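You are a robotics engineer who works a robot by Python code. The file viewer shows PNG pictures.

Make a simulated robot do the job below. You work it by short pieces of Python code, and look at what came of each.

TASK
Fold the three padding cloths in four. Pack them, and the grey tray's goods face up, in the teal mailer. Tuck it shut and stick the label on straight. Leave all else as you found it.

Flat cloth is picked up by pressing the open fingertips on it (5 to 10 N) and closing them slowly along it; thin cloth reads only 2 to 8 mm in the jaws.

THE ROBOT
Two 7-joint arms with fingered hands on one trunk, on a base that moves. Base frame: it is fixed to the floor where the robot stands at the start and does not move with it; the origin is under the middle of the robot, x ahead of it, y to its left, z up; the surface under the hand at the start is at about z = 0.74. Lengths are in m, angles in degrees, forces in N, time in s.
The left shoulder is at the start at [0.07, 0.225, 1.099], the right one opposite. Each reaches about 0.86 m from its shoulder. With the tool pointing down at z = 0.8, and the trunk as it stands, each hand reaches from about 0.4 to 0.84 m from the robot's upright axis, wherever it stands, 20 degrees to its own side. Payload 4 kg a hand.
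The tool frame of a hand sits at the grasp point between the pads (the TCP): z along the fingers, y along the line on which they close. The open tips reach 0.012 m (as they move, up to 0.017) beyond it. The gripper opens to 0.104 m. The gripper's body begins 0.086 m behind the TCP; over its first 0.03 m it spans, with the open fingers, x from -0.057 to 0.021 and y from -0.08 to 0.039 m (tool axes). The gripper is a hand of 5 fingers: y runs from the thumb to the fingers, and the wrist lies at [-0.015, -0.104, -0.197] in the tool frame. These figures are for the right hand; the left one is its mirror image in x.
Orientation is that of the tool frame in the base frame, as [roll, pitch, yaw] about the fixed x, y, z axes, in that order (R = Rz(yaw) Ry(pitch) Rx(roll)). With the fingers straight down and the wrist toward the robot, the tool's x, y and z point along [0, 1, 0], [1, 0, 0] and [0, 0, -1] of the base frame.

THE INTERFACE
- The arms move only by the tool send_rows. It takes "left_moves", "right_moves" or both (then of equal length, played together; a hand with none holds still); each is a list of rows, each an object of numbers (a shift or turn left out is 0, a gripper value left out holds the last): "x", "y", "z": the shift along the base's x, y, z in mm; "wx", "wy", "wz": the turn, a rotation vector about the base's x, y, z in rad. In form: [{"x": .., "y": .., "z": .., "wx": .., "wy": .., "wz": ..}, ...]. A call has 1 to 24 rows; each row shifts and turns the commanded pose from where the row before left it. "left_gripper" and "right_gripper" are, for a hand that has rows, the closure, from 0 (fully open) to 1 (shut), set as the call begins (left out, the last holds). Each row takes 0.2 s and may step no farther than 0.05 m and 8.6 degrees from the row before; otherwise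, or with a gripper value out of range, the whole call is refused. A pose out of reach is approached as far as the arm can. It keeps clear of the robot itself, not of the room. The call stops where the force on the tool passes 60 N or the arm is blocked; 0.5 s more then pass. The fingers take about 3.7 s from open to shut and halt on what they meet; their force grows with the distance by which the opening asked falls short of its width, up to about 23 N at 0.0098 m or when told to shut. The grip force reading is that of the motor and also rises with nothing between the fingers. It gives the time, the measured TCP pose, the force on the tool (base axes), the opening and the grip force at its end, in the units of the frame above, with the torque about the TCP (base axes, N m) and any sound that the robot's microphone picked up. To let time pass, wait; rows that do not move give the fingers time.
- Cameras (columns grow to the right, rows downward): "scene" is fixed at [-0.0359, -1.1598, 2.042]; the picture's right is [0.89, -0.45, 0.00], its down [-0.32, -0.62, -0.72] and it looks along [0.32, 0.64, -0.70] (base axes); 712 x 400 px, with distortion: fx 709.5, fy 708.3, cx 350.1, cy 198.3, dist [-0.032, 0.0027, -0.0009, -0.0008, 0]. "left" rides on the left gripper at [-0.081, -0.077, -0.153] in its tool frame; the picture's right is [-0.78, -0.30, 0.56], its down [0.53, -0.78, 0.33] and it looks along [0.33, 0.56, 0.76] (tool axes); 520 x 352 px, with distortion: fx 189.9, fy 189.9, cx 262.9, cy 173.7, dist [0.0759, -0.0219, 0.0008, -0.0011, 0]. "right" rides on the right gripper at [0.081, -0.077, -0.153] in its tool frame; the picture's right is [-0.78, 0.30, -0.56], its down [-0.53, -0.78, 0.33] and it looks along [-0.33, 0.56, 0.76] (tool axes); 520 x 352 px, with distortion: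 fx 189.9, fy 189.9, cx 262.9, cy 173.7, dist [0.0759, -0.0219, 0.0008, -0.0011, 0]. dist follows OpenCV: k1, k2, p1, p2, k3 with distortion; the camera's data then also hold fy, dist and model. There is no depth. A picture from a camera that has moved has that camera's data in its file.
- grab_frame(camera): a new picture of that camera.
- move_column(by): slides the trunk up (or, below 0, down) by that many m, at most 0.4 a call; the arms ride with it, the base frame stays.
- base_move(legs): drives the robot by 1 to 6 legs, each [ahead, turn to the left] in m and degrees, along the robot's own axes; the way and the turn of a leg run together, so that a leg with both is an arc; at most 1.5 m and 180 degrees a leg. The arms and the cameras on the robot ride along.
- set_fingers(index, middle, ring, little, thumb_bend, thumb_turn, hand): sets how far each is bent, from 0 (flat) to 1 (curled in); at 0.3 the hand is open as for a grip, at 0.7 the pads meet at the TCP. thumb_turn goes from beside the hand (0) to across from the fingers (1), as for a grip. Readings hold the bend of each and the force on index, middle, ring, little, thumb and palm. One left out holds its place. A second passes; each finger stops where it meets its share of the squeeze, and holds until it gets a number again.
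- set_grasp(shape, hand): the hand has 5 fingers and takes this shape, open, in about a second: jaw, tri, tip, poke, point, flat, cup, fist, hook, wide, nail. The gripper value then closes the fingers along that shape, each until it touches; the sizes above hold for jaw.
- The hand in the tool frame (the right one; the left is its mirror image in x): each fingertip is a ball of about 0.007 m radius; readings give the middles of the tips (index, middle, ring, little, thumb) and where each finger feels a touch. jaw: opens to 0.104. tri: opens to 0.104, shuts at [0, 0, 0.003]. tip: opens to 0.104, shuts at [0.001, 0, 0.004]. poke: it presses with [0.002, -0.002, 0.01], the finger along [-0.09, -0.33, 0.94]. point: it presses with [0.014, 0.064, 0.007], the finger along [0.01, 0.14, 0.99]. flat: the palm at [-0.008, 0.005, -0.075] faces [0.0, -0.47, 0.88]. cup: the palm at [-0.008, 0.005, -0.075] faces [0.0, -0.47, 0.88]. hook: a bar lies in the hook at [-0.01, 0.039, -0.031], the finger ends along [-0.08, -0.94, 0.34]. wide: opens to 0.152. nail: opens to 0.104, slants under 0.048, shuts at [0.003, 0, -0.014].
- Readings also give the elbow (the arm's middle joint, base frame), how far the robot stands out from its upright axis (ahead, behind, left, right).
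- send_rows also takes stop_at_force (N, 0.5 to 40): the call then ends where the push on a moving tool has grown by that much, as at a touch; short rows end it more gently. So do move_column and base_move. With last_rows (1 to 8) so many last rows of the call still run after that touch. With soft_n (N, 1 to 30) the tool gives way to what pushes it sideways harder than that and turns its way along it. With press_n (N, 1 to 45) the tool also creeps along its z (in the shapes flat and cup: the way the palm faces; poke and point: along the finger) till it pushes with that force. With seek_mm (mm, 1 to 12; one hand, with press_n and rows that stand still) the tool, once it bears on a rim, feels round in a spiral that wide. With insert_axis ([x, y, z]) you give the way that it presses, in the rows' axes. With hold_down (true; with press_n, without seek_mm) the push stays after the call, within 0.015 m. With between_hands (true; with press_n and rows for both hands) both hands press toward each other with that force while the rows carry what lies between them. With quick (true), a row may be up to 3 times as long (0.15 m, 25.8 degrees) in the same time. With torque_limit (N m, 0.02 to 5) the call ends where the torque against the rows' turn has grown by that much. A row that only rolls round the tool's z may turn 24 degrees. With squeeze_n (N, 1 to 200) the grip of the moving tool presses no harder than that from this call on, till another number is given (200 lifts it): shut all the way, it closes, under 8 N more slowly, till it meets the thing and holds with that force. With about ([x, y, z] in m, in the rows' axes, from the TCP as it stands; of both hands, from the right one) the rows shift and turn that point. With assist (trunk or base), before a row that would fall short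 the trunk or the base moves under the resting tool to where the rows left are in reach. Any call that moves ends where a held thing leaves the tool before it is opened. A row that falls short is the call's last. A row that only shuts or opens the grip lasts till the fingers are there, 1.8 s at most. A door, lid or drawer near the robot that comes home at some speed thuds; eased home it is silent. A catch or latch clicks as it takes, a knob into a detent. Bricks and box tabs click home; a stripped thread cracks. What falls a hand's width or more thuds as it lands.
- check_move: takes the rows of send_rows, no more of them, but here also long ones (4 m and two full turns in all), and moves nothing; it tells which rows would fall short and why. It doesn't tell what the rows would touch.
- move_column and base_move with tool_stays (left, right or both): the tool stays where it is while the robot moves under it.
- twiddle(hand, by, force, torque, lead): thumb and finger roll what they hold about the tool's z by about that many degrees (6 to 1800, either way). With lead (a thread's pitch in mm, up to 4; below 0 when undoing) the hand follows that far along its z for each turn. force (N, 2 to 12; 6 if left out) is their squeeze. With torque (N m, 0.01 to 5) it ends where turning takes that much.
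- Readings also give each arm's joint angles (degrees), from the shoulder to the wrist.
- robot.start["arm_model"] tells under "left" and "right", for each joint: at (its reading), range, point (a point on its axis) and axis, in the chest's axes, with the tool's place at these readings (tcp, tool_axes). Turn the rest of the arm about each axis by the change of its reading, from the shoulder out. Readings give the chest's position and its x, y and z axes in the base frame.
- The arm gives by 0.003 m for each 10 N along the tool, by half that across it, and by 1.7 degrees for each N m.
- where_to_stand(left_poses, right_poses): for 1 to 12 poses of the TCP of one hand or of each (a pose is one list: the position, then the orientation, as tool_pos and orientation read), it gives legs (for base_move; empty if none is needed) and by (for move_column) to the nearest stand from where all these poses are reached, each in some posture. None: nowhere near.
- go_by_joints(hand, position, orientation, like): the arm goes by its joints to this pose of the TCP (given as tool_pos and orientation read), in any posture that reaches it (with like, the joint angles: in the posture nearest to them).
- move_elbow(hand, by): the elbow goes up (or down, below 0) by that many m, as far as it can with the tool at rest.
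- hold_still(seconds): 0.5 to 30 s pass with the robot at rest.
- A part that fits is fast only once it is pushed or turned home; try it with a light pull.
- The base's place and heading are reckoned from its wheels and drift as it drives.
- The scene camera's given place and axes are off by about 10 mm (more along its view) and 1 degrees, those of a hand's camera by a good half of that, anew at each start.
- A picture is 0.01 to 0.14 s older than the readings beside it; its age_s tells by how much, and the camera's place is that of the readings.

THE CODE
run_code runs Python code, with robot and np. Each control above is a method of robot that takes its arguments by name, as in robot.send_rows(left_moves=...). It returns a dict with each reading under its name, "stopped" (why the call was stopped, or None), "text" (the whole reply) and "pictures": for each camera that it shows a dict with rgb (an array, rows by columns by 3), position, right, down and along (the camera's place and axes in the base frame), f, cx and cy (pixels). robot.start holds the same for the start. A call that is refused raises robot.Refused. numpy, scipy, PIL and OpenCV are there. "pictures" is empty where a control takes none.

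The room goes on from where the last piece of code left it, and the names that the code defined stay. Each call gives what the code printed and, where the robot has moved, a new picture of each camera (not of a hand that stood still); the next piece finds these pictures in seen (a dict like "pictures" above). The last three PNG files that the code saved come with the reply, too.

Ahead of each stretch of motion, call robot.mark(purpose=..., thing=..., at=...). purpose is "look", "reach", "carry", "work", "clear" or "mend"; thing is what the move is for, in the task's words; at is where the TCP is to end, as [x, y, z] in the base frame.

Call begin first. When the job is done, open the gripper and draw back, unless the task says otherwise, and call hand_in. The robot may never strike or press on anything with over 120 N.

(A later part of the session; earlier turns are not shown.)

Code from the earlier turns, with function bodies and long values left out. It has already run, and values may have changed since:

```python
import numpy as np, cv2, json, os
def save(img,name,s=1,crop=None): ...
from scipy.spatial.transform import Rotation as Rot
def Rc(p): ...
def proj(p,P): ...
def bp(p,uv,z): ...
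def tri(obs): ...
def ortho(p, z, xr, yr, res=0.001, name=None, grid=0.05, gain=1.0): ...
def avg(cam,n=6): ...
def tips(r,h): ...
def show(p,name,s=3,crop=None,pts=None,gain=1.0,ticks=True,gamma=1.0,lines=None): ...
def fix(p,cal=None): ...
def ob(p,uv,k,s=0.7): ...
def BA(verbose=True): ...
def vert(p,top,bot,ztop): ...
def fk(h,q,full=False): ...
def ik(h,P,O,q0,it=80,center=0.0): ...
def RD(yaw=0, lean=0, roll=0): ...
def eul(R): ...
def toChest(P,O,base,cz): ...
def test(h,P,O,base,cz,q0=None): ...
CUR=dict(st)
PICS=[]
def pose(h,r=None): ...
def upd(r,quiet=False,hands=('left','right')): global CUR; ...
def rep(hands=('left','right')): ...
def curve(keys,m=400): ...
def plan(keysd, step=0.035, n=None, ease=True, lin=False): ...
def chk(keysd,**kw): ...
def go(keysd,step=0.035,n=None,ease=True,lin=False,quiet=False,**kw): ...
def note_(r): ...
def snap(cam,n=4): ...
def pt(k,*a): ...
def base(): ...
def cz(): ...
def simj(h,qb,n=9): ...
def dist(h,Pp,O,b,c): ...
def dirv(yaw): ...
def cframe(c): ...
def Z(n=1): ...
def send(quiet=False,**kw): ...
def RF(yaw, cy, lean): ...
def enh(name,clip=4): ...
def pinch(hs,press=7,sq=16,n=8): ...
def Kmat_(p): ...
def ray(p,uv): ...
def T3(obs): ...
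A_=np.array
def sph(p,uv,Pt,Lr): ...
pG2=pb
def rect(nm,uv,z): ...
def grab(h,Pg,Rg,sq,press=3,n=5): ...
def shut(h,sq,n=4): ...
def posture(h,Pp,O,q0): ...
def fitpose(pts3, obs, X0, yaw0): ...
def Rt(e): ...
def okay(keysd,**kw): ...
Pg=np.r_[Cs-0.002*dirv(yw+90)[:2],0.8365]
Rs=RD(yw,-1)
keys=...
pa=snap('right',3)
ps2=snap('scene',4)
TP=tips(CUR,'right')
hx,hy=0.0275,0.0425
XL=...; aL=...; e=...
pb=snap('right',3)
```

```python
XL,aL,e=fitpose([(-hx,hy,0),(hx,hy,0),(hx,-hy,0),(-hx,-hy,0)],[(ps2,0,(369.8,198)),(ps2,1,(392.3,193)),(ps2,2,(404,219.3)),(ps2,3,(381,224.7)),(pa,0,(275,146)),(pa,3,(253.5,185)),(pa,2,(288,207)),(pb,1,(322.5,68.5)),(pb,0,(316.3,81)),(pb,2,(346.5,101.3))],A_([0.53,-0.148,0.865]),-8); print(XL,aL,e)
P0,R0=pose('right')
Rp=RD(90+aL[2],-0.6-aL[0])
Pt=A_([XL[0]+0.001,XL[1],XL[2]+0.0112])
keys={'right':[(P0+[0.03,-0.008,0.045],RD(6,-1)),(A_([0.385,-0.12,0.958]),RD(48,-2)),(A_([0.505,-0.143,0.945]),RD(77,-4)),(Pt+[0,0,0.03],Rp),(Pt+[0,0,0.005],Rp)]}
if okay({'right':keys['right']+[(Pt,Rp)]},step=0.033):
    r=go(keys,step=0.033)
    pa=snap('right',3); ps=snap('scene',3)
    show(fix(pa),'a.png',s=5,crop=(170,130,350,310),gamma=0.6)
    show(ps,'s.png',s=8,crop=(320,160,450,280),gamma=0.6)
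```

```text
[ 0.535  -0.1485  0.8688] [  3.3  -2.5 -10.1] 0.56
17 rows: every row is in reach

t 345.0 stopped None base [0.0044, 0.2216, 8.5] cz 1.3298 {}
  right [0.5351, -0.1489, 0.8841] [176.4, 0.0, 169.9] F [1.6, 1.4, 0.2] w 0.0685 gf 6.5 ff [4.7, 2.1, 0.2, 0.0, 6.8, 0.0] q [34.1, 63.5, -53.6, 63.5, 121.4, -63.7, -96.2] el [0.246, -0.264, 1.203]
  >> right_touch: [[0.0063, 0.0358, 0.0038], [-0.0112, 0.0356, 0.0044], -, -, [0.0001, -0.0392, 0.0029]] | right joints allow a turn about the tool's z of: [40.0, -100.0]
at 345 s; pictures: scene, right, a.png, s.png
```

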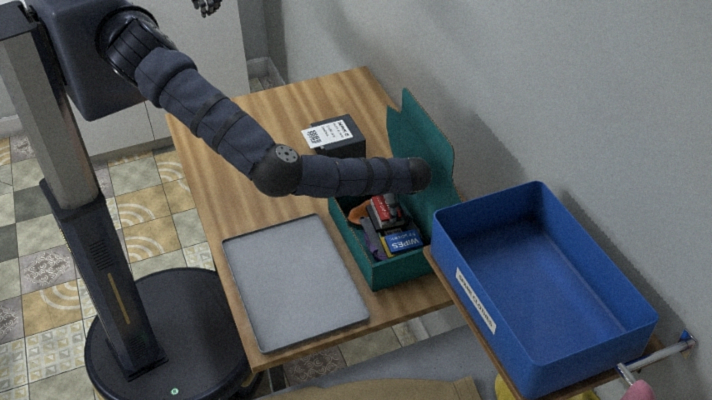

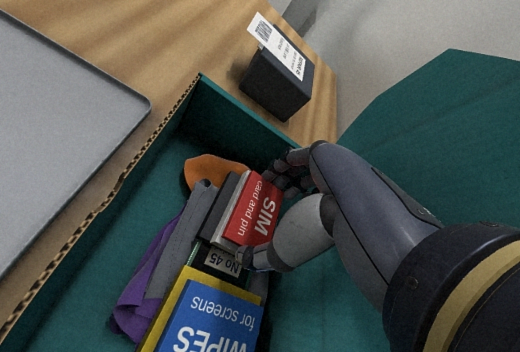

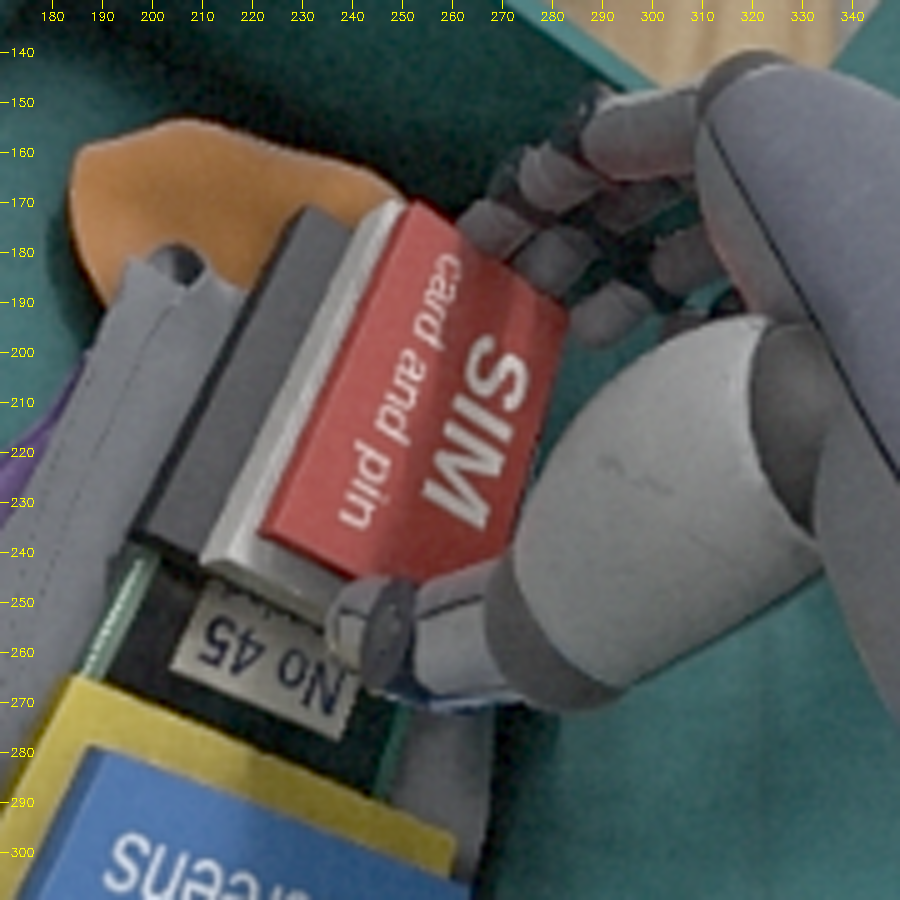

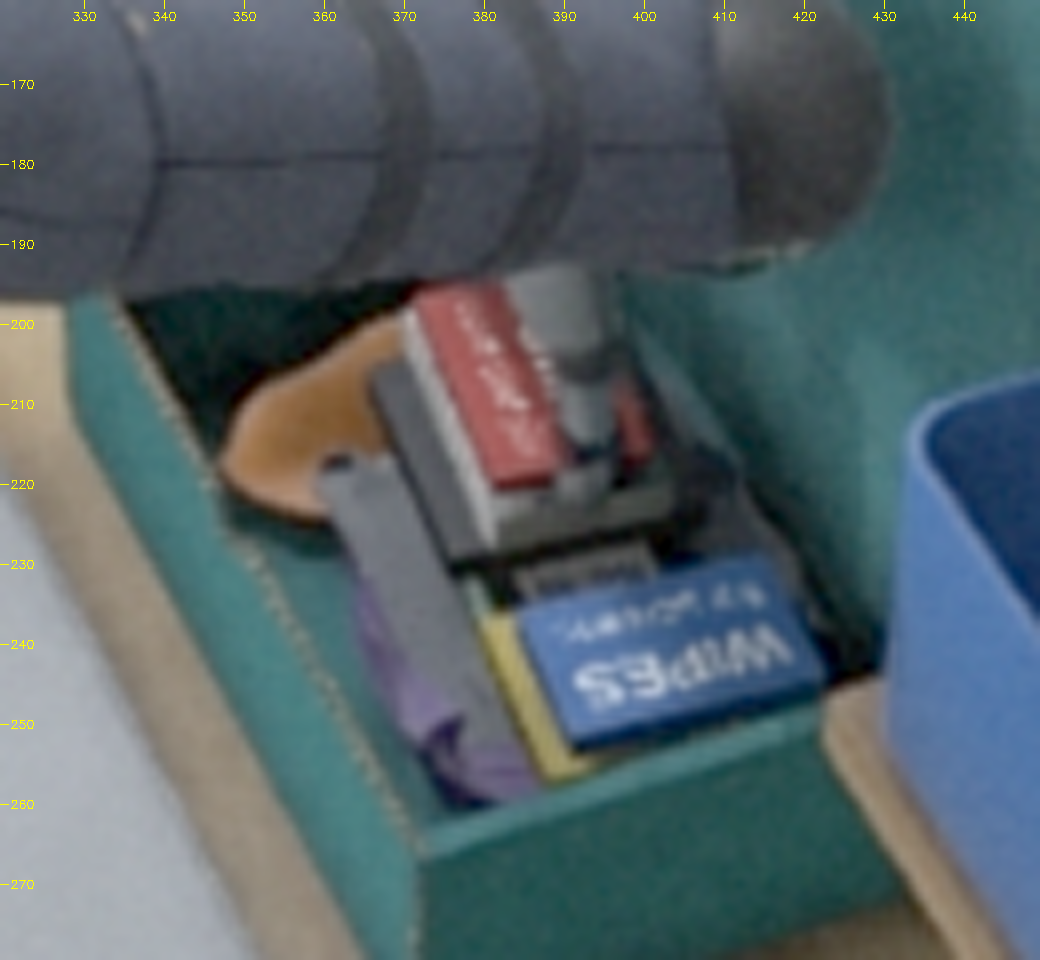

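```python
r=send(right_moves=[dict(z=-3,y=-1),dict(z=-1.5)])
P0,R0=pose('right')
robot.mark(purpose="clear",thing="SIM pack (grey tray's goods)",at=[0.47,-0.18,0.975])
send(True,right_moves=Z(3),right_gripper=0.21)
r=go({'right':[(P0+[-0.002,0,0.035],RD(80,-4)),(A_([0.47,-0.18,0.975]),RD(62,-4))]},step=0.03)
pa=snap('right',5); ps=snap('scene',8); pc=snap('left',4)
show(fix(pa),'a.png',s=3,gamma=0.6)
show(ps,'s.png',s=5,crop=(310,70,500,310),gamma=0.6)
```

```text
t 345.6 stopped None base [0.0044, 0.2216, 8.5] cz 1.3298 {}
  right [0.535, -0.1497, 0.8797] [176.4, 0.0, 169.9] F [1.9, 1.0, 0.7] w 0.0682 gf 6.5 ff [4.5, 2.1, 0.3, 0.0, 6.9, 0.0] q [33.9, 63.0, -53.5, 62.7, 121.4, -63.7, -96.8] el [0.247, -0.263, 1.2]
  >> right_touch: [[0.0056, 0.0365, 0.0041], [-0.011, 0.0357, 0.0041], [-0.0231, 0.0349, 0.003], -, [0.0006, -0.0391, 0.0022]] | right joints allow a turn about the tool's z of: [40.0, -90.0]
t 348.9 stopped None base [0.0044, 0.2216, 8.5] cz 1.3298 {}
  right [0.4696, -0.1802, 0.9746] [175.9, -0.3, 151.8] F [1.9, 0.9, -0.6] w 0.08 gf 0.0 ff [0.0, 0.0, 0.0, 0.0, 0.1, 0.0] q [19.4, 91.8, -51.6, 93.0, 141.1, -42.0, -86.1] el [0.166, -0.319, 1.329]
  >> right joints allow a turn about the tool's z of: [80.0, -130.0]
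at 349 s; pictures: scene, right, a.png, s.png
```

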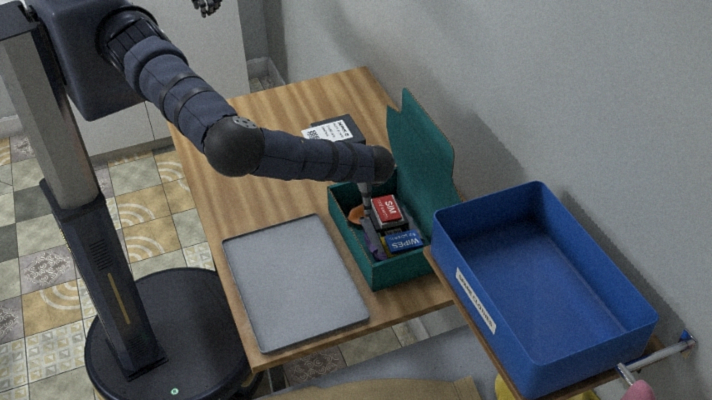

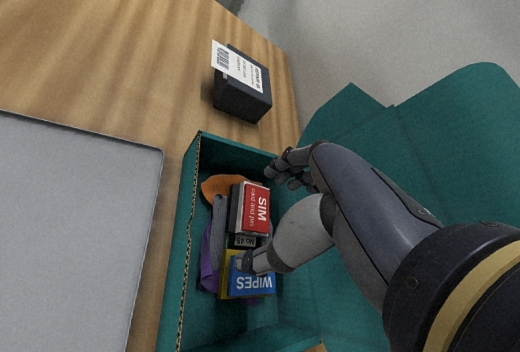

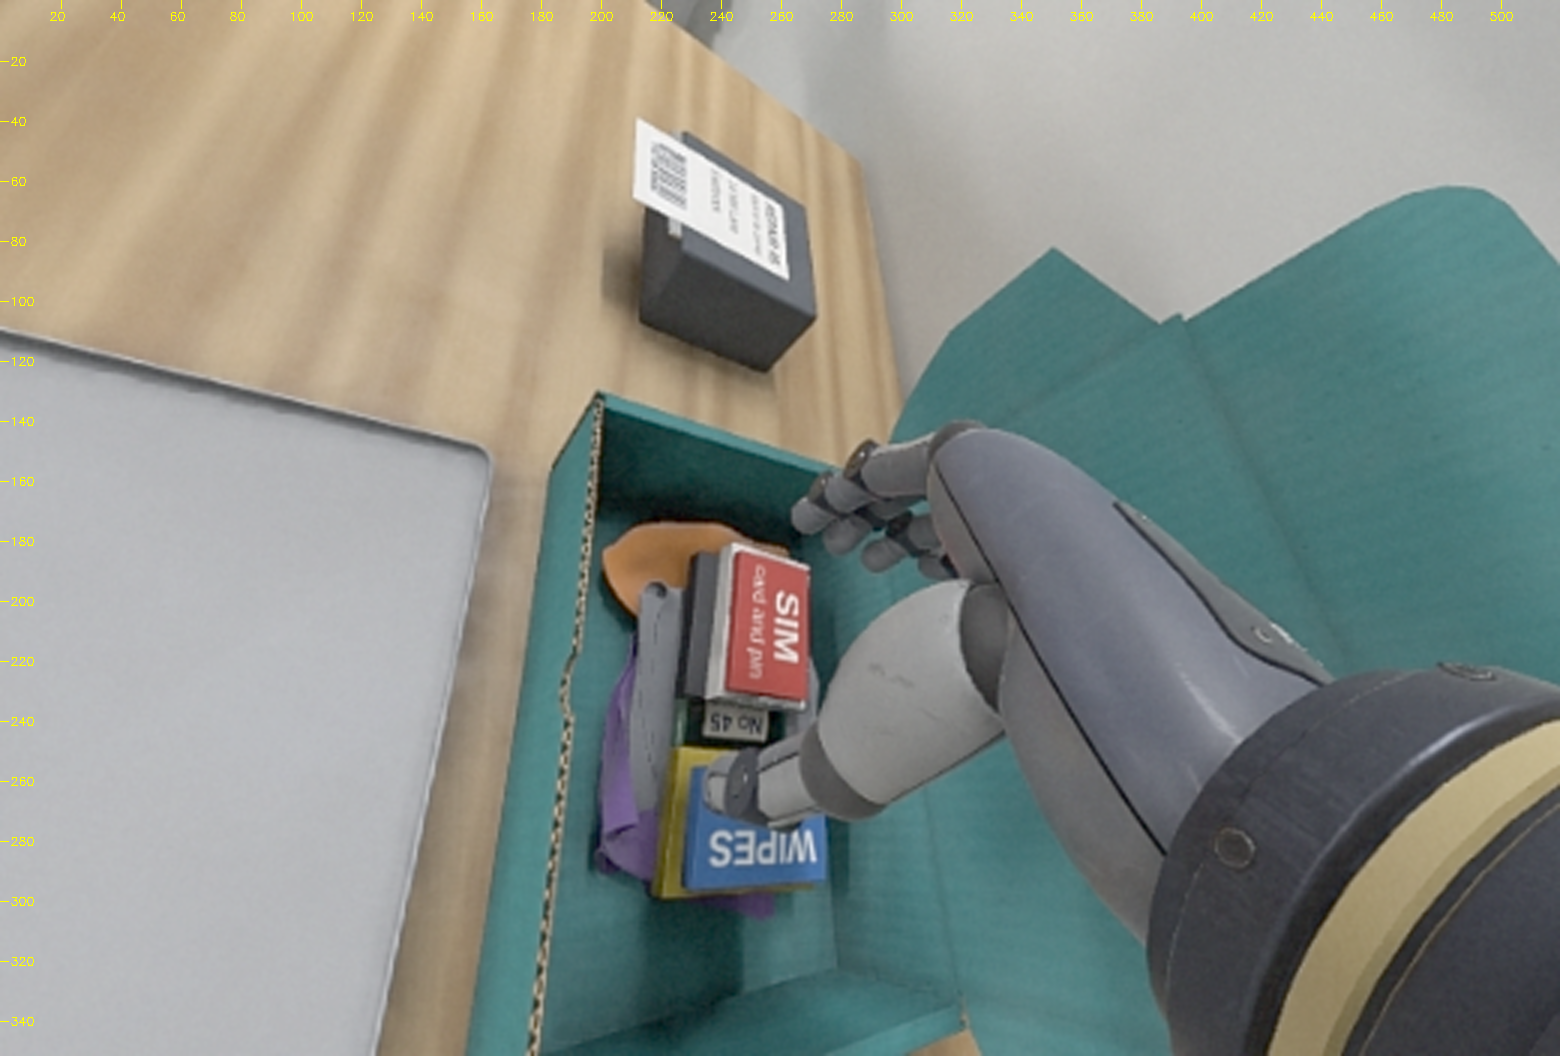

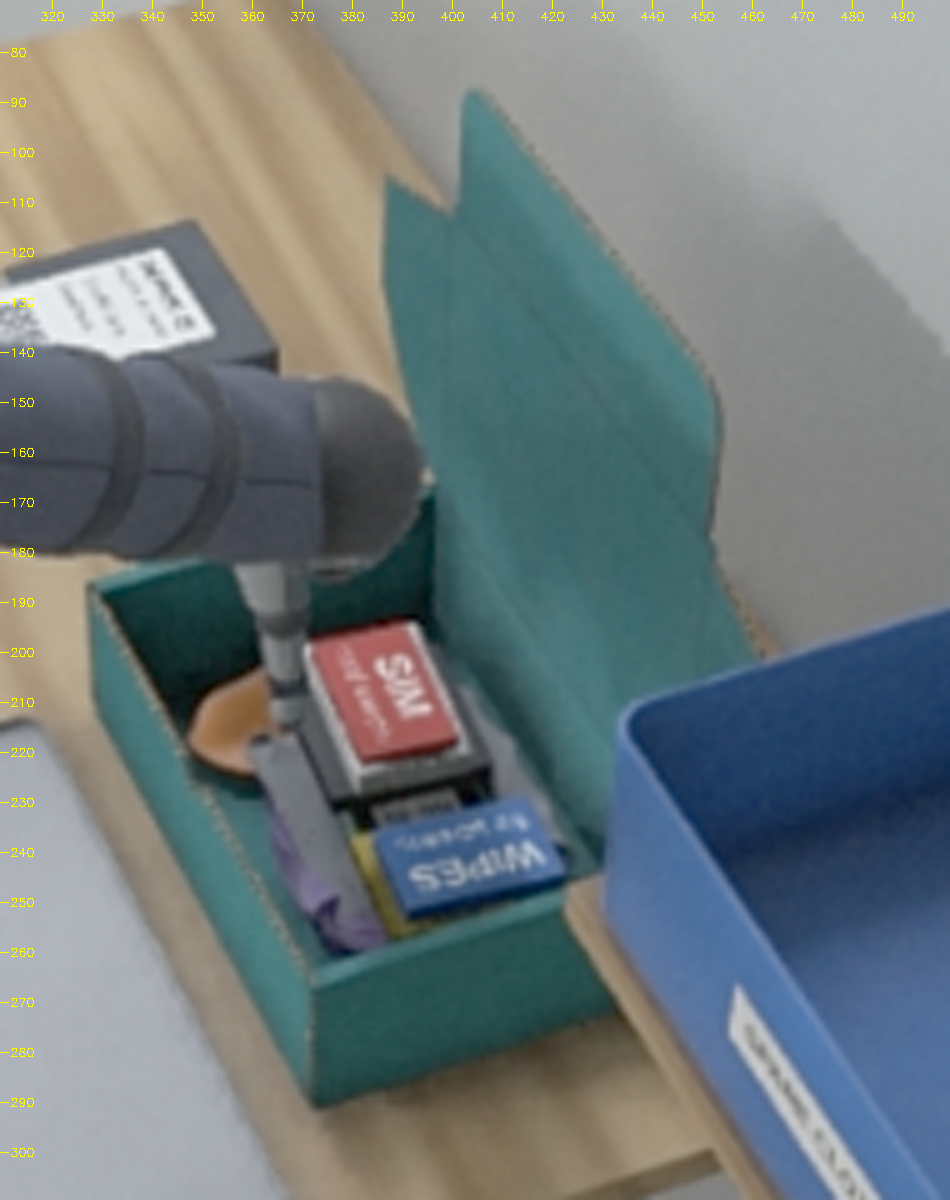

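```python
pEnd=pa; psE=ps
for p in PICS[-95:]:
    if p['cam']=='right' and p['id']>120:
        uv=proj(fix(p),[[0.585,-0.385,1.05],[0.46,-0.42,1.04],[0.59,-0.32,1.14]]).round()
        if (uv[0]>0).all() and uv[0,0]<520 and uv[0,1]<352: print(p['id'],p['position'].round(2),uv.tolist())
```

```text
134 [ 0.18 -0.19  1.02] [[479.0, 16.0], [514.0, 88.0], [-10000.0, -10000.0]]
138 [ 0.19 -0.19  1.06] [[436.0, 48.0], [459.0, 117.0], [501.0, -62.0]]
146 [ 0.42 -0.1   1.11] [[464.0, 228.0], [500.0, 375.0], [582.0, 163.0]]
171 [0.16 0.02 1.02] [[504.0, 93.0], [534.0, 157.0], [569.0, 25.0]]
at 349 s; pictures: none, as the robot has not moved
```

```python
show(fix(PICS[138]),'a.png',s=4,crop=(260,0,520,200),gamma=0.7)
show(fix(PICS[146]),'b.png',s=4,crop=(300,120,520,352),gamma=0.7)
show(fix(PICS[171]),'c.png',s=4,crop=(260,0,520,200),gamma=0.7)
```

```text
at 349 s; pictures: a.png, b.png, c.png
```

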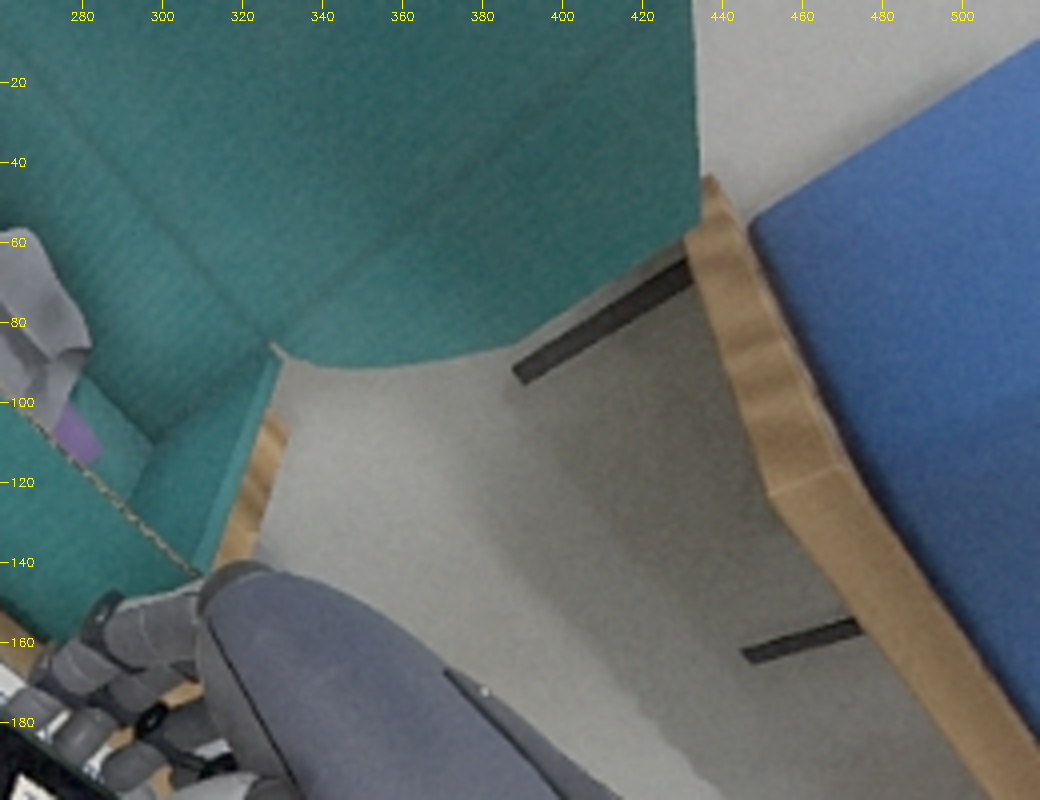

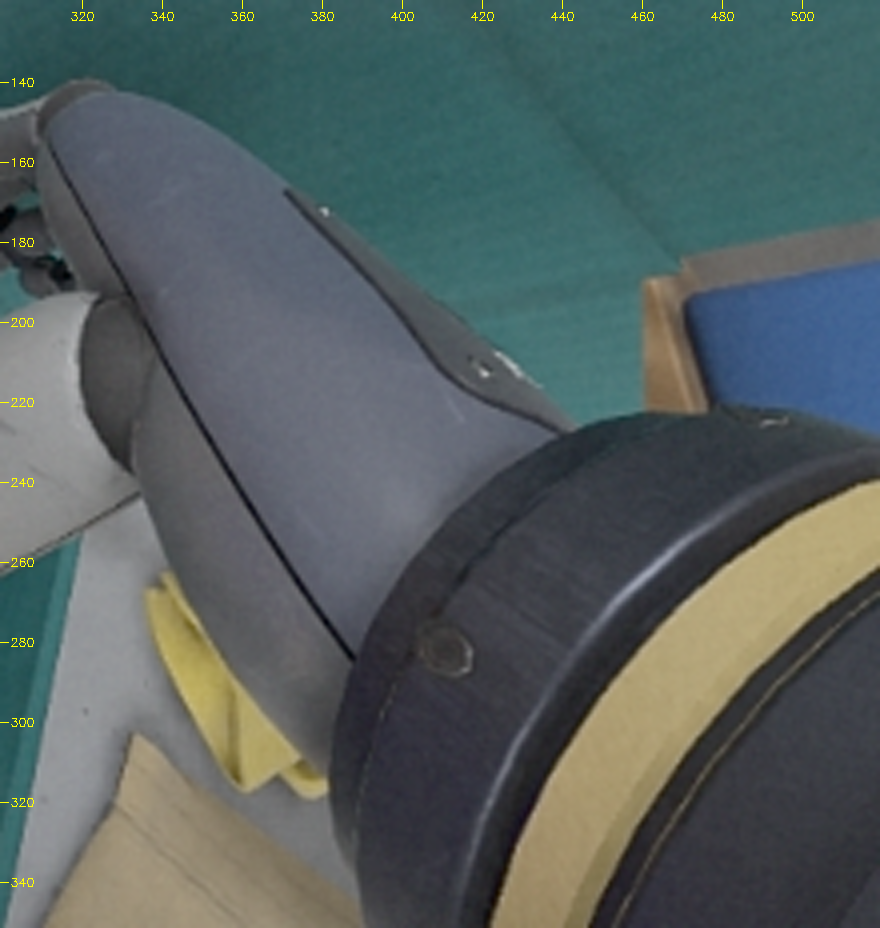

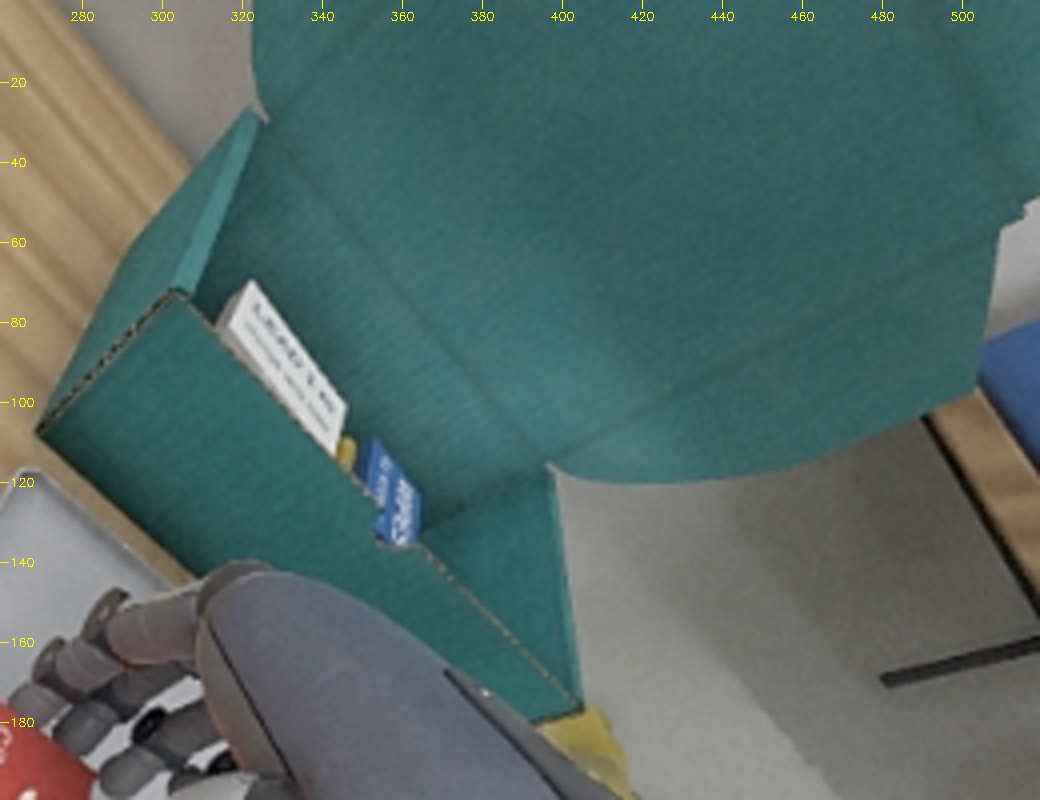

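```python
p138,p146,p171,p134=PICS[138],PICS[146],PICS[171],PICS[134]
OB={
'Lwing_tip':[(pEnd,(350.5,82)),(pG2,(367,98.5)),(psE,(386.7,104.5))],
'Lwing_root':[(pEnd,(386.5,107.5)),(pG2,(397.5,128)),(psE,(399,112))],
'Lcorner':[(pEnd,(393.5,104)),(pG2,(404.5,125.5)),(psE,(400.5,111))],
'Lknee':[(pEnd,(316.5,109.5)),(psE,(386.3,127))],
'Rwing_tip':[(p138,(434.3,56)),(p171,(503.3,96.5)),(p134,(478,23))],
'Rwing_root':[(p171,(509.5,56.5)),(p146,(460.3,190))],
'Rcorner':[(p171,(515.5,53)),(p146,(470,188)),(psE,(452.3,177.5))],
'Rknee':[(p138,(389,85.5)),(p171,(463,115.5)),(p134,(420,61))],
'Rhinge':[(p138,(327.5,85)),(p171,(396.5,115)),(p134,(351,64))],
'Lhinge':[(p171,(326.5,30)),(p146,(204,110))],
'FL':[(p171,(303,71.5)),(p146,(59,221)),(pEnd,(199.5,130.5)),(psE,(327,186.5))],
'FR':[(p171,(405.5,177.5)),(p134,(337.5,126)),(psE,(371.8,267))],
'shelf_bot':[(p138,(451.5,123)),(psE,(422.3,252.5))],
'shelf_top':[(p138,(469,116)),(psE,(422.3,246.5))],
}
G={}
for k,o in OB.items():
    G[k],e=T3(o); print(k,G[k],e)
dv=G['FL']-G['FR']; print('yaw',np.degrees(np.arctan2(-dv[0],dv[1])),np.linalg.norm(dv))
```

```text
Lwing_tip [0.6132 0.0017 1.0439] [0.0004, 0.0002, 0.0002]
Lwing_root [ 0.6053 -0.0726  1.0723] [0.0015, 0.0014, 0.0028]
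Lcorner [ 0.6062 -0.0741  1.0785] [0.0005, 0.0005, 0.0001]
Lknee [6.121e-01 3.000e-04 9.794e-01] [0.0006, 0.0006]
Rwing_tip [ 0.5838 -0.3928  1.0458] [0.0018, 0.0011, 0.0007]
Rwing_root [ 0.5853 -0.3163  1.0717] [0.0003, 0.0003]
Rcorner [ 0.5875 -0.3166  1.0795] [0.0011, 0.0021, 0.0031]
Rknee [ 0.5681 -0.3841  0.9862] [0.0022, 0.0059, 0.004]
Rhinge [ 0.5894 -0.3203  0.9064] [0.0008, 0.0002, 0.001]
Lhinge [ 0.6067 -0.073   0.9066] [0.001, 0.001]
FL [ 0.4307 -0.0497  0.9038] [0.0002, 0.0017, 0.0007, 0.001]
FR [ 0.4087 -0.3159  0.9041] [0.0003, 0.0009, 0.0008]
shelf_bot [ 0.4597 -0.4232  1.0322] [0.0004, 0.0004]
shelf_top [ 0.459  -0.4225  1.0482] [0.0007, 0.0007]
yaw -4.724451697170891 0.26710771235589587
at 349 s; pictures: none, as the robot has not moved
```

```python
BY=-4.6; H0=A_([0.598,-0.1966,0.905]); U=dirv(BY); V=dirv(BY+90); W3=A_([0,0,1.])
def B(u,v,z): return A_([H0[0],H0[1],0])+u*U+v*V+z*W3
def toB(P): 
    P=np.atleast_2d(P)-[H0[0],H0[1],0]; return np.c_[P@U,P@V,P[:,2]].round(4)
def onlid(p,uv):
    pg=fix(p); dr=ray(pg,uv); t=((H0-pg['position'])@U)/(dr@U); return toB(pg['position']+dr*t[:,None])
for k in G: print(k,toB(G[k])[0])
print('right wing outline',onlid(p138,[(331,89),(338,91),(350,91.5),(365,90),(378,88),(389,85.5),(410,72),(434.3,56)])[:,1:].tolist())
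print('flap outline',onlid(pEnd,[(395,106.5),(430,86),(455,71),(470,63.5),(483,61.5),(495,63),(503,68),(519,87)])[:,1:].tolist())
print('flap top (scene)',onlid(psE,[(402.5,90),(405,87),(420,106),(440,130),(451.5,145),(453.5,155),(451,176)])[:,1:].tolist())
def RS(h,psi=36,pitch=0,pron=0):
    # handshake pose; psi: tool z turned inward from the hand's axis (u); pitch>0 fingers down; pron: roll about the hand's axis toward palm down
    s=1 if h=='right' else -1
    x=A_([0,0,s*1.]); z=A_([np.cos(np.radians(psi)),s*np.sin(np.radians(psi)),0]); y=np.cross(z,x)
    R=np.c_[x,y,z]
    return Rot.from_euler('z',BY,degrees=True).as_matrix()@Rot.from_euler('y',pitch,degrees=True).as_matrix()@Rot.from_euler('x',-s*pron,degrees=True).as_matrix()@R
TIP={'right':A_([0.006,0.059,0.003]),'left':A_([-0.006,0.059,0.003])}
def tcp(h,tip,R,off=None): return A_(tip)-R@(TIP[h] if off is None else A_(off))
print(RS('right',36,0,90).round(2))
KP={}
for h,s in (('right',-1),('left',1)):
    KP[h]=[(tcp(h,B(u,s*v,z),RS(h,36,p)),RS(h,36,p)) for u,v,z,p in [(-0.12,0.205,1.0,-8),(0.011,0.209,1.008,-8),(-0.06,0.123,1.02,0),(-0.127,0.123,0.933,18)]]
FT=A_([-0.005,0.106,-0.02])
KP['right']+=[(tcp('right',B(u,v,z),RS('right',58,p,90),FT),RS('right',58,p,90)) for u,v,z,p in [(-0.18,-0.02,1.07,0),(-0.163,-0.02,0.97,10),(-0.18,-0.02,0.915,20),(-0.13,-0.02,0.915,25)]]
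for st_,c_ in [((0.0044,0.2216,-35),1.25),((-0.06,-0.09,-8),1.30),((-0.12,-0.09,-8),1.28)]:
    print(st_,c_)
    Rb=Rot.from_euler('z',st_[2],degrees=True).as_matrix()
    for h in KP:
        q=A_([10,15,0,90,0,0,0.])
        for Pp,O in KP[h]:
            p_,o_=toChest(Pp,O,st_,c_); q,e,el=ik(h,p_,o_,q,80,0.3)
            print('  ',h,Pp.round(2),q.round(),round(e,3),(Rb@el+[st_[0],st_[1],c_]).round(2),dist(h,Pp,O,st_,c_))
```

```text
Lwing_tip [-8.0000e-04  1.9890e-01  1.0439e+00]
Lwing_root [-0.0027  0.1242  1.0723]
Lcorner [-0.0017  0.1228  1.0785]
Lknee [-0.0017  0.1974  0.9794]
Rwing_tip [ 0.0016 -0.1967  1.0458]
Rwing_root [-0.0031 -0.1203  1.0717]
Rcorner [-8.0000e-04 -1.2050e-01  1.0795e+00]
Rknee [-0.0148 -0.1893  0.9862]
Rhinge [ 0.0013 -0.124   0.9064]
Lhinge [-0.0012  0.1239  0.9066]
FL [-0.1785  0.133   0.9038]
FR [-0.1791 -0.1341  0.9041]
shelf_bot [-0.1197 -0.237   1.0322]
shelf_top [-0.1204 -0.2363  1.0482]
right wing outline [[-0.1339, 0.9065], [-0.1462, 0.9138], [-0.1622, 0.9291], [-0.1776, 0.9495], [-0.189, 0.9667], [-0.1969, 0.9811], [-0.1971, 1.0127], [-0.1969, 1.0443]]
flap outline [[0.1193, 1.0789], [0.1189, 1.112], [0.1191, 1.1318], [0.1177, 1.142], [0.1124, 1.1486], [0.1049, 1.1532], [0.0967, 1.1547], [0.0744, 1.1547]]
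flap top (scene) [[0.1202, 1.1367], [0.1087, 1.1521], [0.0352, 1.1524], [-0.0552, 1.1558], [-0.1043, 1.155], [-0.1155, 1.1384], [-0.1147, 1.0826]]
[[ 0.08  0.59  0.81]
 [ 1.   -0.05 -0.06]
 [ 0.    0.81 -0.59]]
(0.0044, 0.2216, -35) 1.25
   right [ 0.43 -0.34  0.99] [ 40.  46. -64.  71.  49.  31. 102.] 0.0 [-0.06 -0.28  1.07] 0.545
   right [ 0.56 -0.36  1.  ] [ 57.  21. -72.  32.  36.  37. 120.] 0.0 [ 0.09 -0.24  1.08] 0.627
   right [ 0.5  -0.27  1.01] [ 32.  34. -43.  83.  65.   1.  71.] 0.0 [-0.03 -0.24  1.02] 0.505
   right [ 0.43 -0.26  0.94] [ 14.  30. -20.  94.  53. -27.  68.] 0.0 [-0.08 -0.18  0.97] 0.467
   right [ 0.34 -0.19  1.  ] [ 18.  55. -36. 128.  22. -38.  36.] 0.0 [-0.15 -0.26  1.06] 0.317
   right [ 0.34 -0.19  0.91] [ 20.  49. -43. 118.  24. -40.  30.] 0.0 [-0.13 -0.25  1.04] 0.363
   right [ 0.32 -0.19  0.87] [ 22.  50. -47. 117.  29. -46.  27.] 0.0 [-0.13 -0.26  1.05] 0.37
   right [ 0.36 -0.19  0.88] [ 34.  43. -52. 109.  35. -54.  25.] 0.0 [-0.07 -0.26  1.05] 0.406
   left [ 0.46 -0.03  0.99] [ -0.  -5. -43.  95.  80.  73.  -5.] 0.0 [0.18 0.33 0.92] 0.463
   left [ 0.59 -0.03  1.  ] [ 12.  -1. -32.  86.  90.  63.  -4.] 0.0 [0.25 0.3  0.93] 0.494
   left [ 0.51 -0.11  1.01] [ 16. -13. -41.  83.  95.  75. -14.] 0.0 [0.23 0.24 0.95] 0.507
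   left [ 0.44 -0.11  0.94] [  7. -17. -43.  85. 103.  80. -17.] 0.0 [0.17 0.24 0.94] 0.497
(-0.06, -0.09, -8) 1.3
   right [ 0.43 -0.34  0.99] [-13.  21. -18. 104.  70.  24.  35.] 0.0 [-0.09 -0.42  0.99] 0.428
   right [ 0.56 -0.36  1.  ] [  9.  16. -20.  83.  70.  18.  37.] 0.0 [ 0.04 -0.41  0.99] 0.507
   right [ 0.5  -0.27  1.01] [ -8. -14.  -3. 105.   7.  -8.  69.] 0.0 [-0.04 -0.24  0.98] 0.424
   right [ 0.43 -0.26  0.94] [-18.  -5. -11. 113. -21. -24. 103.] 0.0 [-0.1  -0.28  0.98] 0.389
   right [ 0.34 -0.19  1.  ] [ -6.  15. -49. 134. -44. -69.  46.] 0.0 [-0.05 -0.39  0.98] 0.286
   right [ 0.34 -0.19  0.91] [ -4.  17. -49. 124. -36. -68.  51.] 0.0 [-0.04 -0.4   0.98] 0.339
   right [ 0.32 -0.19  0.87] [ -4.  17. -49. 122. -28. -73.  50.] 0.0 [-0.04 -0.4   0.98] 0.348
   right [ 0.36 -0.19  0.88] [  8.  16. -48. 117. -15. -79.  48.] 0.0 [ 0.02 -0.41  0.98] 0.371
   left [ 0.46 -0.03  0.99] [-11.  19. -31. 105.  82.  40.  17.] 0.0 [0.01 0.23 0.99] 0.422
   left [ 0.59 -0.03  1.  ] [  8.  13. -26.  87.  85.  31.  18.] 0.0 [0.11 0.18 0.98] 0.494
   left [ 0.51 -0.11  1.01] [  3.  11. -39. 102. 109.  46. -11.] 0.0 [0.08 0.17 0.97] 0.433
   left [ 0.44 -0.11  0.94] [ -5.  13. -42. 109. 125.  54. -23.] 0.0 [0.04 0.18 0.98] 0.404
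(-0.12, -0.09, -8) 1.28
   right [ 0.43 -0.34  0.99] [ -5.  10. -11.  99.  65.  12.  33.] 0.0 [-0.1  -0.38  0.95] 0.448
   right [ 0.56 -0.36  1.  ] [ 20.  12. -20.  73.  69.  16.  38.] 0.0 [ 0.03 -0.4   0.98] 0.539
   right [ 0.5  -0.27  1.01] [  3. -14.  -3.  97.  -6. -11.  81.] 0.0 [-0.03 -0.25  0.96] 0.455
   right [ 0.43 -0.26  0.94] [ -6.  -4. -13. 107. -22. -31. 107.] 0.0 [-0.1  -0.29  0.95] 0.414
   right [ 0.34 -0.19  1.  ] [  5.  12. -46. 129. -35. -72.  43.] 0.0 [-0.05 -0.38  0.96] 0.314
   right [ 0.34 -0.19  0.91] [  7.  14. -47. 118. -28. -71.  48.] 0.0 [-0.04 -0.4   0.96] 0.364
   right [ 0.32 -0.19  0.87] [  7.  15. -48. 116. -20. -76.  48.] 0.0 [-0.04 -0.4   0.96] 0.372
   right [ 0.36 -0.19  0.88] [ 21.  16. -51. 109.  -7. -80.  50.] 0.0 [ 0.03 -0.42  0.98] 0.404
   left [ 0.46 -0.03  0.99] [ -5.  14. -25. 101.  87.  31.  11.] 0.0 [-0.02  0.19  0.96] 0.438
   left [ 0.59 -0.03  1.  ] [ 17.  10. -23.  78.  86.  26.  18.] 0.0 [0.1  0.16 0.97] 0.523
   left [ 0.51 -0.11  1.01] [ 12.  10. -37.  96. 116.  43. -15.] 0.0 [0.07 0.16 0.96] 0.458
   left [ 0.44 -0.11  0.94] [  4.  12. -39. 105. 134.  53. -29.] 0.0 [0.03 0.17 0.96] 0.421
at 349 s; pictures: none, as the robot has not moved
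```

```python
pcab=fix(PICS[113]); show(pcab,'a.png',s=2,gamma=0.8)
print('cabinet foot',bp(pcab,[(140,40),(200,85),(257,120)],0.08).round(2))
print(proj(fix(psE),[[-0.05,-0.48,0.95],[-0.15,-0.48,1.0],[0.05,-0.5,0.9],[0.2,-0.5,0.9]]).round())
b_=base(); c_=cz(); Rb=Rot.from_euler('z',b_[2],degrees=True).as_matrix()
Rrel=Rot.from_euler('z',b_[2]+7,degrees=True).as_matrix()
READY={}
for h,s in (('right',-1),('left',1)):
    Pp=Rb@A_([0.42,s*0.19 if h=='right' else 0.13,0])+[b_[0],b_[1],1.02]; O=Rrel@RS(h,36,-4)
    p_,o_=toChest(Pp,O,b_,c_)
    for q0 in ([-25,25,-20,115,70,20,35],[-25,35,-30,115,40,-15,50]):
        q,e,el=ik(h,p_,o_,q0,80,0.0); print(h,Pp.round(3),eul(O).round(),q.round(),round(e,4),el.round(2))
    q,e,el=ik(h,p_,o_,[-25,25,-20,115,70,20,35],80,0.0); READY[h]=(Pp,O,q); print(CUR[h+'_joint angles']); simj(h,q)
st0=robot.start['pictures']
show(st0['right'],'b.png',s=2,gamma=0.8); print(st0['right']['position'])
```

```text
cabinet foot [[-0.14  1.33  0.08]
 [ 0.25  1.33  0.08]
 [ 0.72  1.39  0.08]]
[[177. 410.]
 [111. 419.]
 [240. 410.]
 [317. 377.]]
right [0.448 0.096 1.02 ] [  36.  -86. -169.] [-32.  23. -15. 118.  70.  26.  32.] 0.0001 [-0.08 -0.35 -0.27]
right [0.448 0.096 1.02 ] [  36.  -86. -169.] [-34.  11.  -6. 118.  43.  15.  52.] 0.0001 [-0.1  -0.28 -0.28]
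[19.4, 91.8, -51.6, 93.0, 141.1, -42.0, -86.1]
[ 0.472 -0.175  0.975] [176.  -0. 152.] [ 0.17 -0.32  1.33]
[ 0.47  -0.108  0.928] [174.  -6. 145.] [ 0.18 -0.31  1.28]
[ 0.465 -0.039  0.898] [170. -13. 138.] [ 0.18 -0.3   1.23]
[0.459 0.028 0.886] [165. -22. 129.] [ 0.17 -0.28  1.18]
[0.455 0.084 0.892] [159. -33. 121.] [ 0.14 -0.26  1.14]
[0.455 0.122 0.914] [154. -46. 113.] [ 0.11 -0.23  1.11]
[0.457 0.138 0.946] [148. -61. 105.] [ 0.07 -0.2   1.08]
[0.456 0.128 0.983] [137. -76. 103.] [ 0.03 -0.17  1.06]
[0.448 0.096 1.02 ] [  36.  -86. -169.] [-0.02 -0.13  1.06]
left [0.401 0.412 1.02 ] [36. 86. 11.] [-31.   9. -20. 116.  67.  27.  21.] 0.0 [-0.08  0.27 -0.29]
left [0.401 0.412 1.02 ] [36. 86. 11.] [-35.  -5. -10. 116.  31.  15.  50.] 0.0001 [-0.1   0.19 -0.28]
[49.0, 79.0, -60.0, 94.8, 119.0, -72.1, -83.0]
[0.37  0.664 1.032] [-180.   -0.   10.] [0.06 0.78 1.28]
[0.4   0.589 0.981] [176.   1.  19.] [0.08 0.77 1.24]
[0.418 0.505 0.946] [168.   5.  29.] [0.09 0.75 1.19]
[0.427 0.424 0.932] [159.  13.  39.] [0.08 0.72 1.13]
[0.433 0.36  0.939] [149.  25.  49.] [0.06 0.68 1.09]
[0.439 0.324 0.961] [139.  41.  59.] [0.02 0.63 1.05]
[0.441 0.322 0.987] [130.  58.  68.] [-0.02  0.58  1.03]
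[0.431 0.355 1.008] [116.  75.  72.] [-0.07  0.53  1.03]
[0.401 0.412 1.02 ] [36. 86. 11.] [-0.12  0.48  1.04]
[ 0.3421 -0.3753  1.0649]
at 349 s; pictures: a.png, b.png
```

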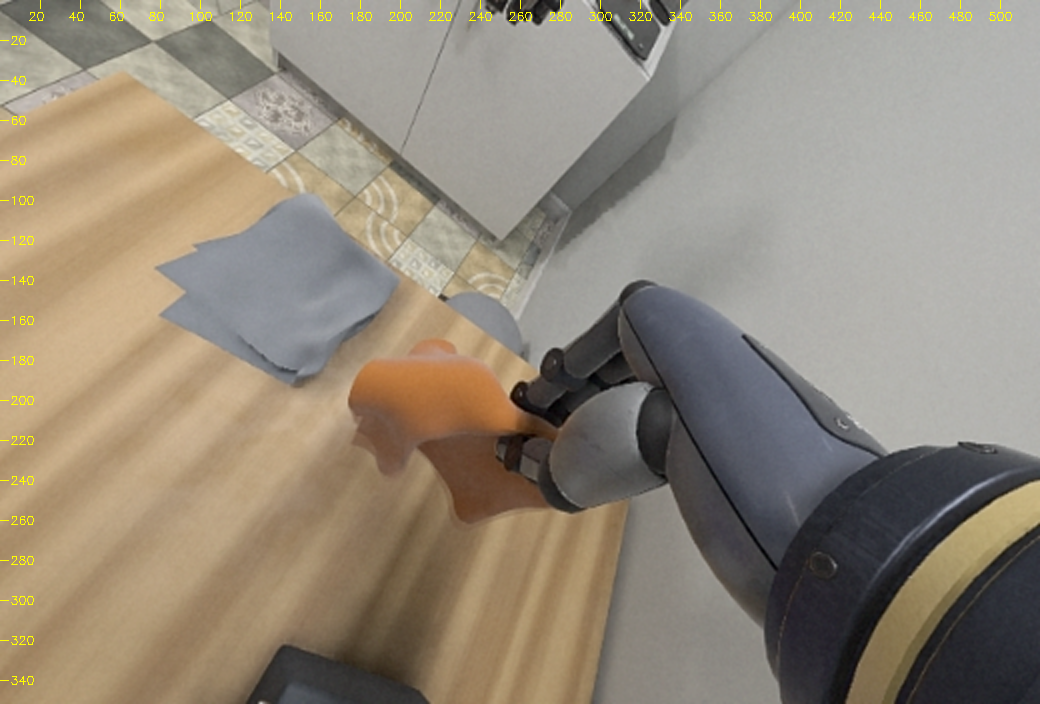

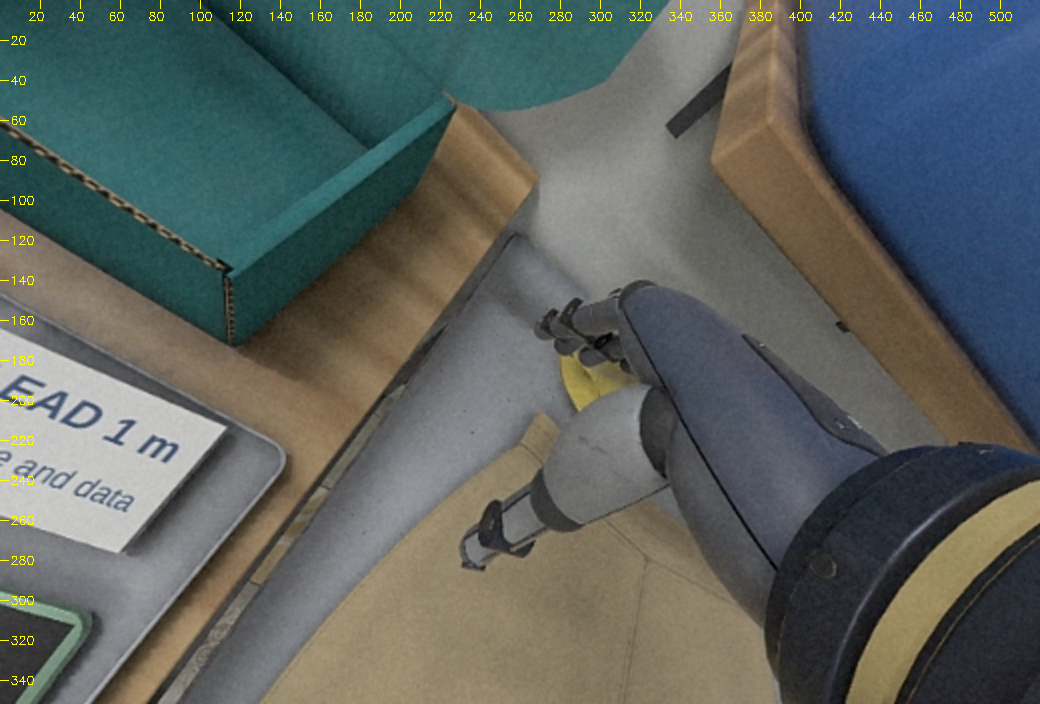

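```python
from scipy.spatial.transform import Slerp
def mid(Ra,Rb_,t): return Slerp([0,1],Rot.from_matrix([Ra,Rb_]))([t]).as_matrix()[0]
PR,RR=pose('right'); PL,RL=pose('left')
keys={'right':[(A_([0.445,-0.10,1.02]),mid(RR,READY['right'][1],0.3)),(READY['right'][0]+[-0.01,0,0.01],READY['right'][1])],
      'left':[(A_([0.385,0.59,1.035]),mid(RL,READY['left'][1],0.3)),(READY['left'][0]+[-0.01,0,0.01],READY['left'][1])]}
m=plan(keys,step=0.04); print(len(m['right_moves']))
for h in keys:
    q=A_(CUR[h+'_joint angles']); Pp,O=pose(h)
    for i,row in enumerate(m[h+'_moves']):
        Pp=Pp+A_([row['x'],row['y'],row['z']])/1000; O=Rot.from_rotvec([row['wx'],row['wy'],row['wz']]).as_matrix()@O
        p_,o_=toChest(Pp,O,b_,c_); q,e,el=ik(h,p_,o_,q,20,0.1)
        if i%4==3 or i==len(m[h+'_moves'])-1: print(h,i,Pp.round(2),q.round(),round(e,3),el.round(2),dist(h,Pp,O,b_,c_))
okay(keys,step=0.04)
```

```text
22
right 3 [ 0.45 -0.14  1.  ] [ 40.  96. -77.  99. 162. -38. -92.] 0.018 [ 0.06 -0.55  0.02] 0.448
right 7 [ 0.44 -0.09  1.02] [ 117.  107. -145.  106.  162.  -34.  -78.] 0.026 [-0.   -0.54 -0.05] 0.418
right 11 [ 0.44 -0.03  1.03] [ 131.  128. -145.  115.  157.  -26.  -64.] 0.132 [-0.06 -0.49 -0.14] 0.389
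right 15 [0.44 0.02 1.03] [ 138.  145. -145.  125.  139.  -17.  -46.] 0.205 [-0.09 -0.42 -0.21] 0.362
right 19 [0.44 0.08 1.03] [ 145.  145. -145.  142.  139.    1.  -64.] 0.431 [-0.07 -0.42 -0.23] 0.351
right 21 [0.44 0.1  1.03] [ 127.  145. -145.  142.   78.   45.    3.] 0.507 [-0.13 -0.42 -0.17] 0.352
left 3 [0.38 0.62 1.03] [ 34.  79. -51.  94. 136. -62. -80.] 0.0 [ 0.12  0.55 -0.06] 0.466
left 7 [0.39 0.58 1.03] [  2.  79. -29.  99. 161. -46. -84.] 0.0 [ 0.09  0.55 -0.07] 0.447
left 11 [0.39 0.53 1.03] [-24.  45.   7. 108. 137. -39. -57.] 0.0 [-0.01  0.46 -0.22] 0.409
left 15 [0.39 0.48 1.03] [-29.  11.  12. 116. 118. -32. -40.] 0.0 [-0.07  0.29 -0.29] 0.371
left 19 [0.39 0.43 1.03] [-36. -19.   6. 120. 118. -23. -46.] 0.0 [-0.1   0.12 -0.26] 0.356
left 21 [0.39 0.41 1.03] [-39. -21.   1. 119. 135. -17. -63.] 0.007 [-0.11  0.11 -0.25] 0.359
22 rows: left hand would fall short: row 21, 22 (row 21: the arm would meet the robot's body; short by 0.006 m and 3.0 degrees; another posture of the arm reaches the last pose; with assist the robot looks for a place from which the rows are in reach)
right hand would fall short: row 9, 10, 11, 12, 13, 14, 15, 16, 17, 18, 19, 20, 21, 22 (row 9: joint 3, 5 at its end (1 is at the shoulder); short by 0.014 m and 6.0 degrees; another posture of the arm reaches the last pose; with assist the robot looks for a place from which the rows are in reach)
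left fingertips at the last pose, as now bent (base frame): [[0.405, 0.434, 1.037], [0.406, 0.434, 1.021], [0.404, 0.436, 1.003], [0.395, 0.443, 0.988], [0.38
at 349 s; pictures: scene
```

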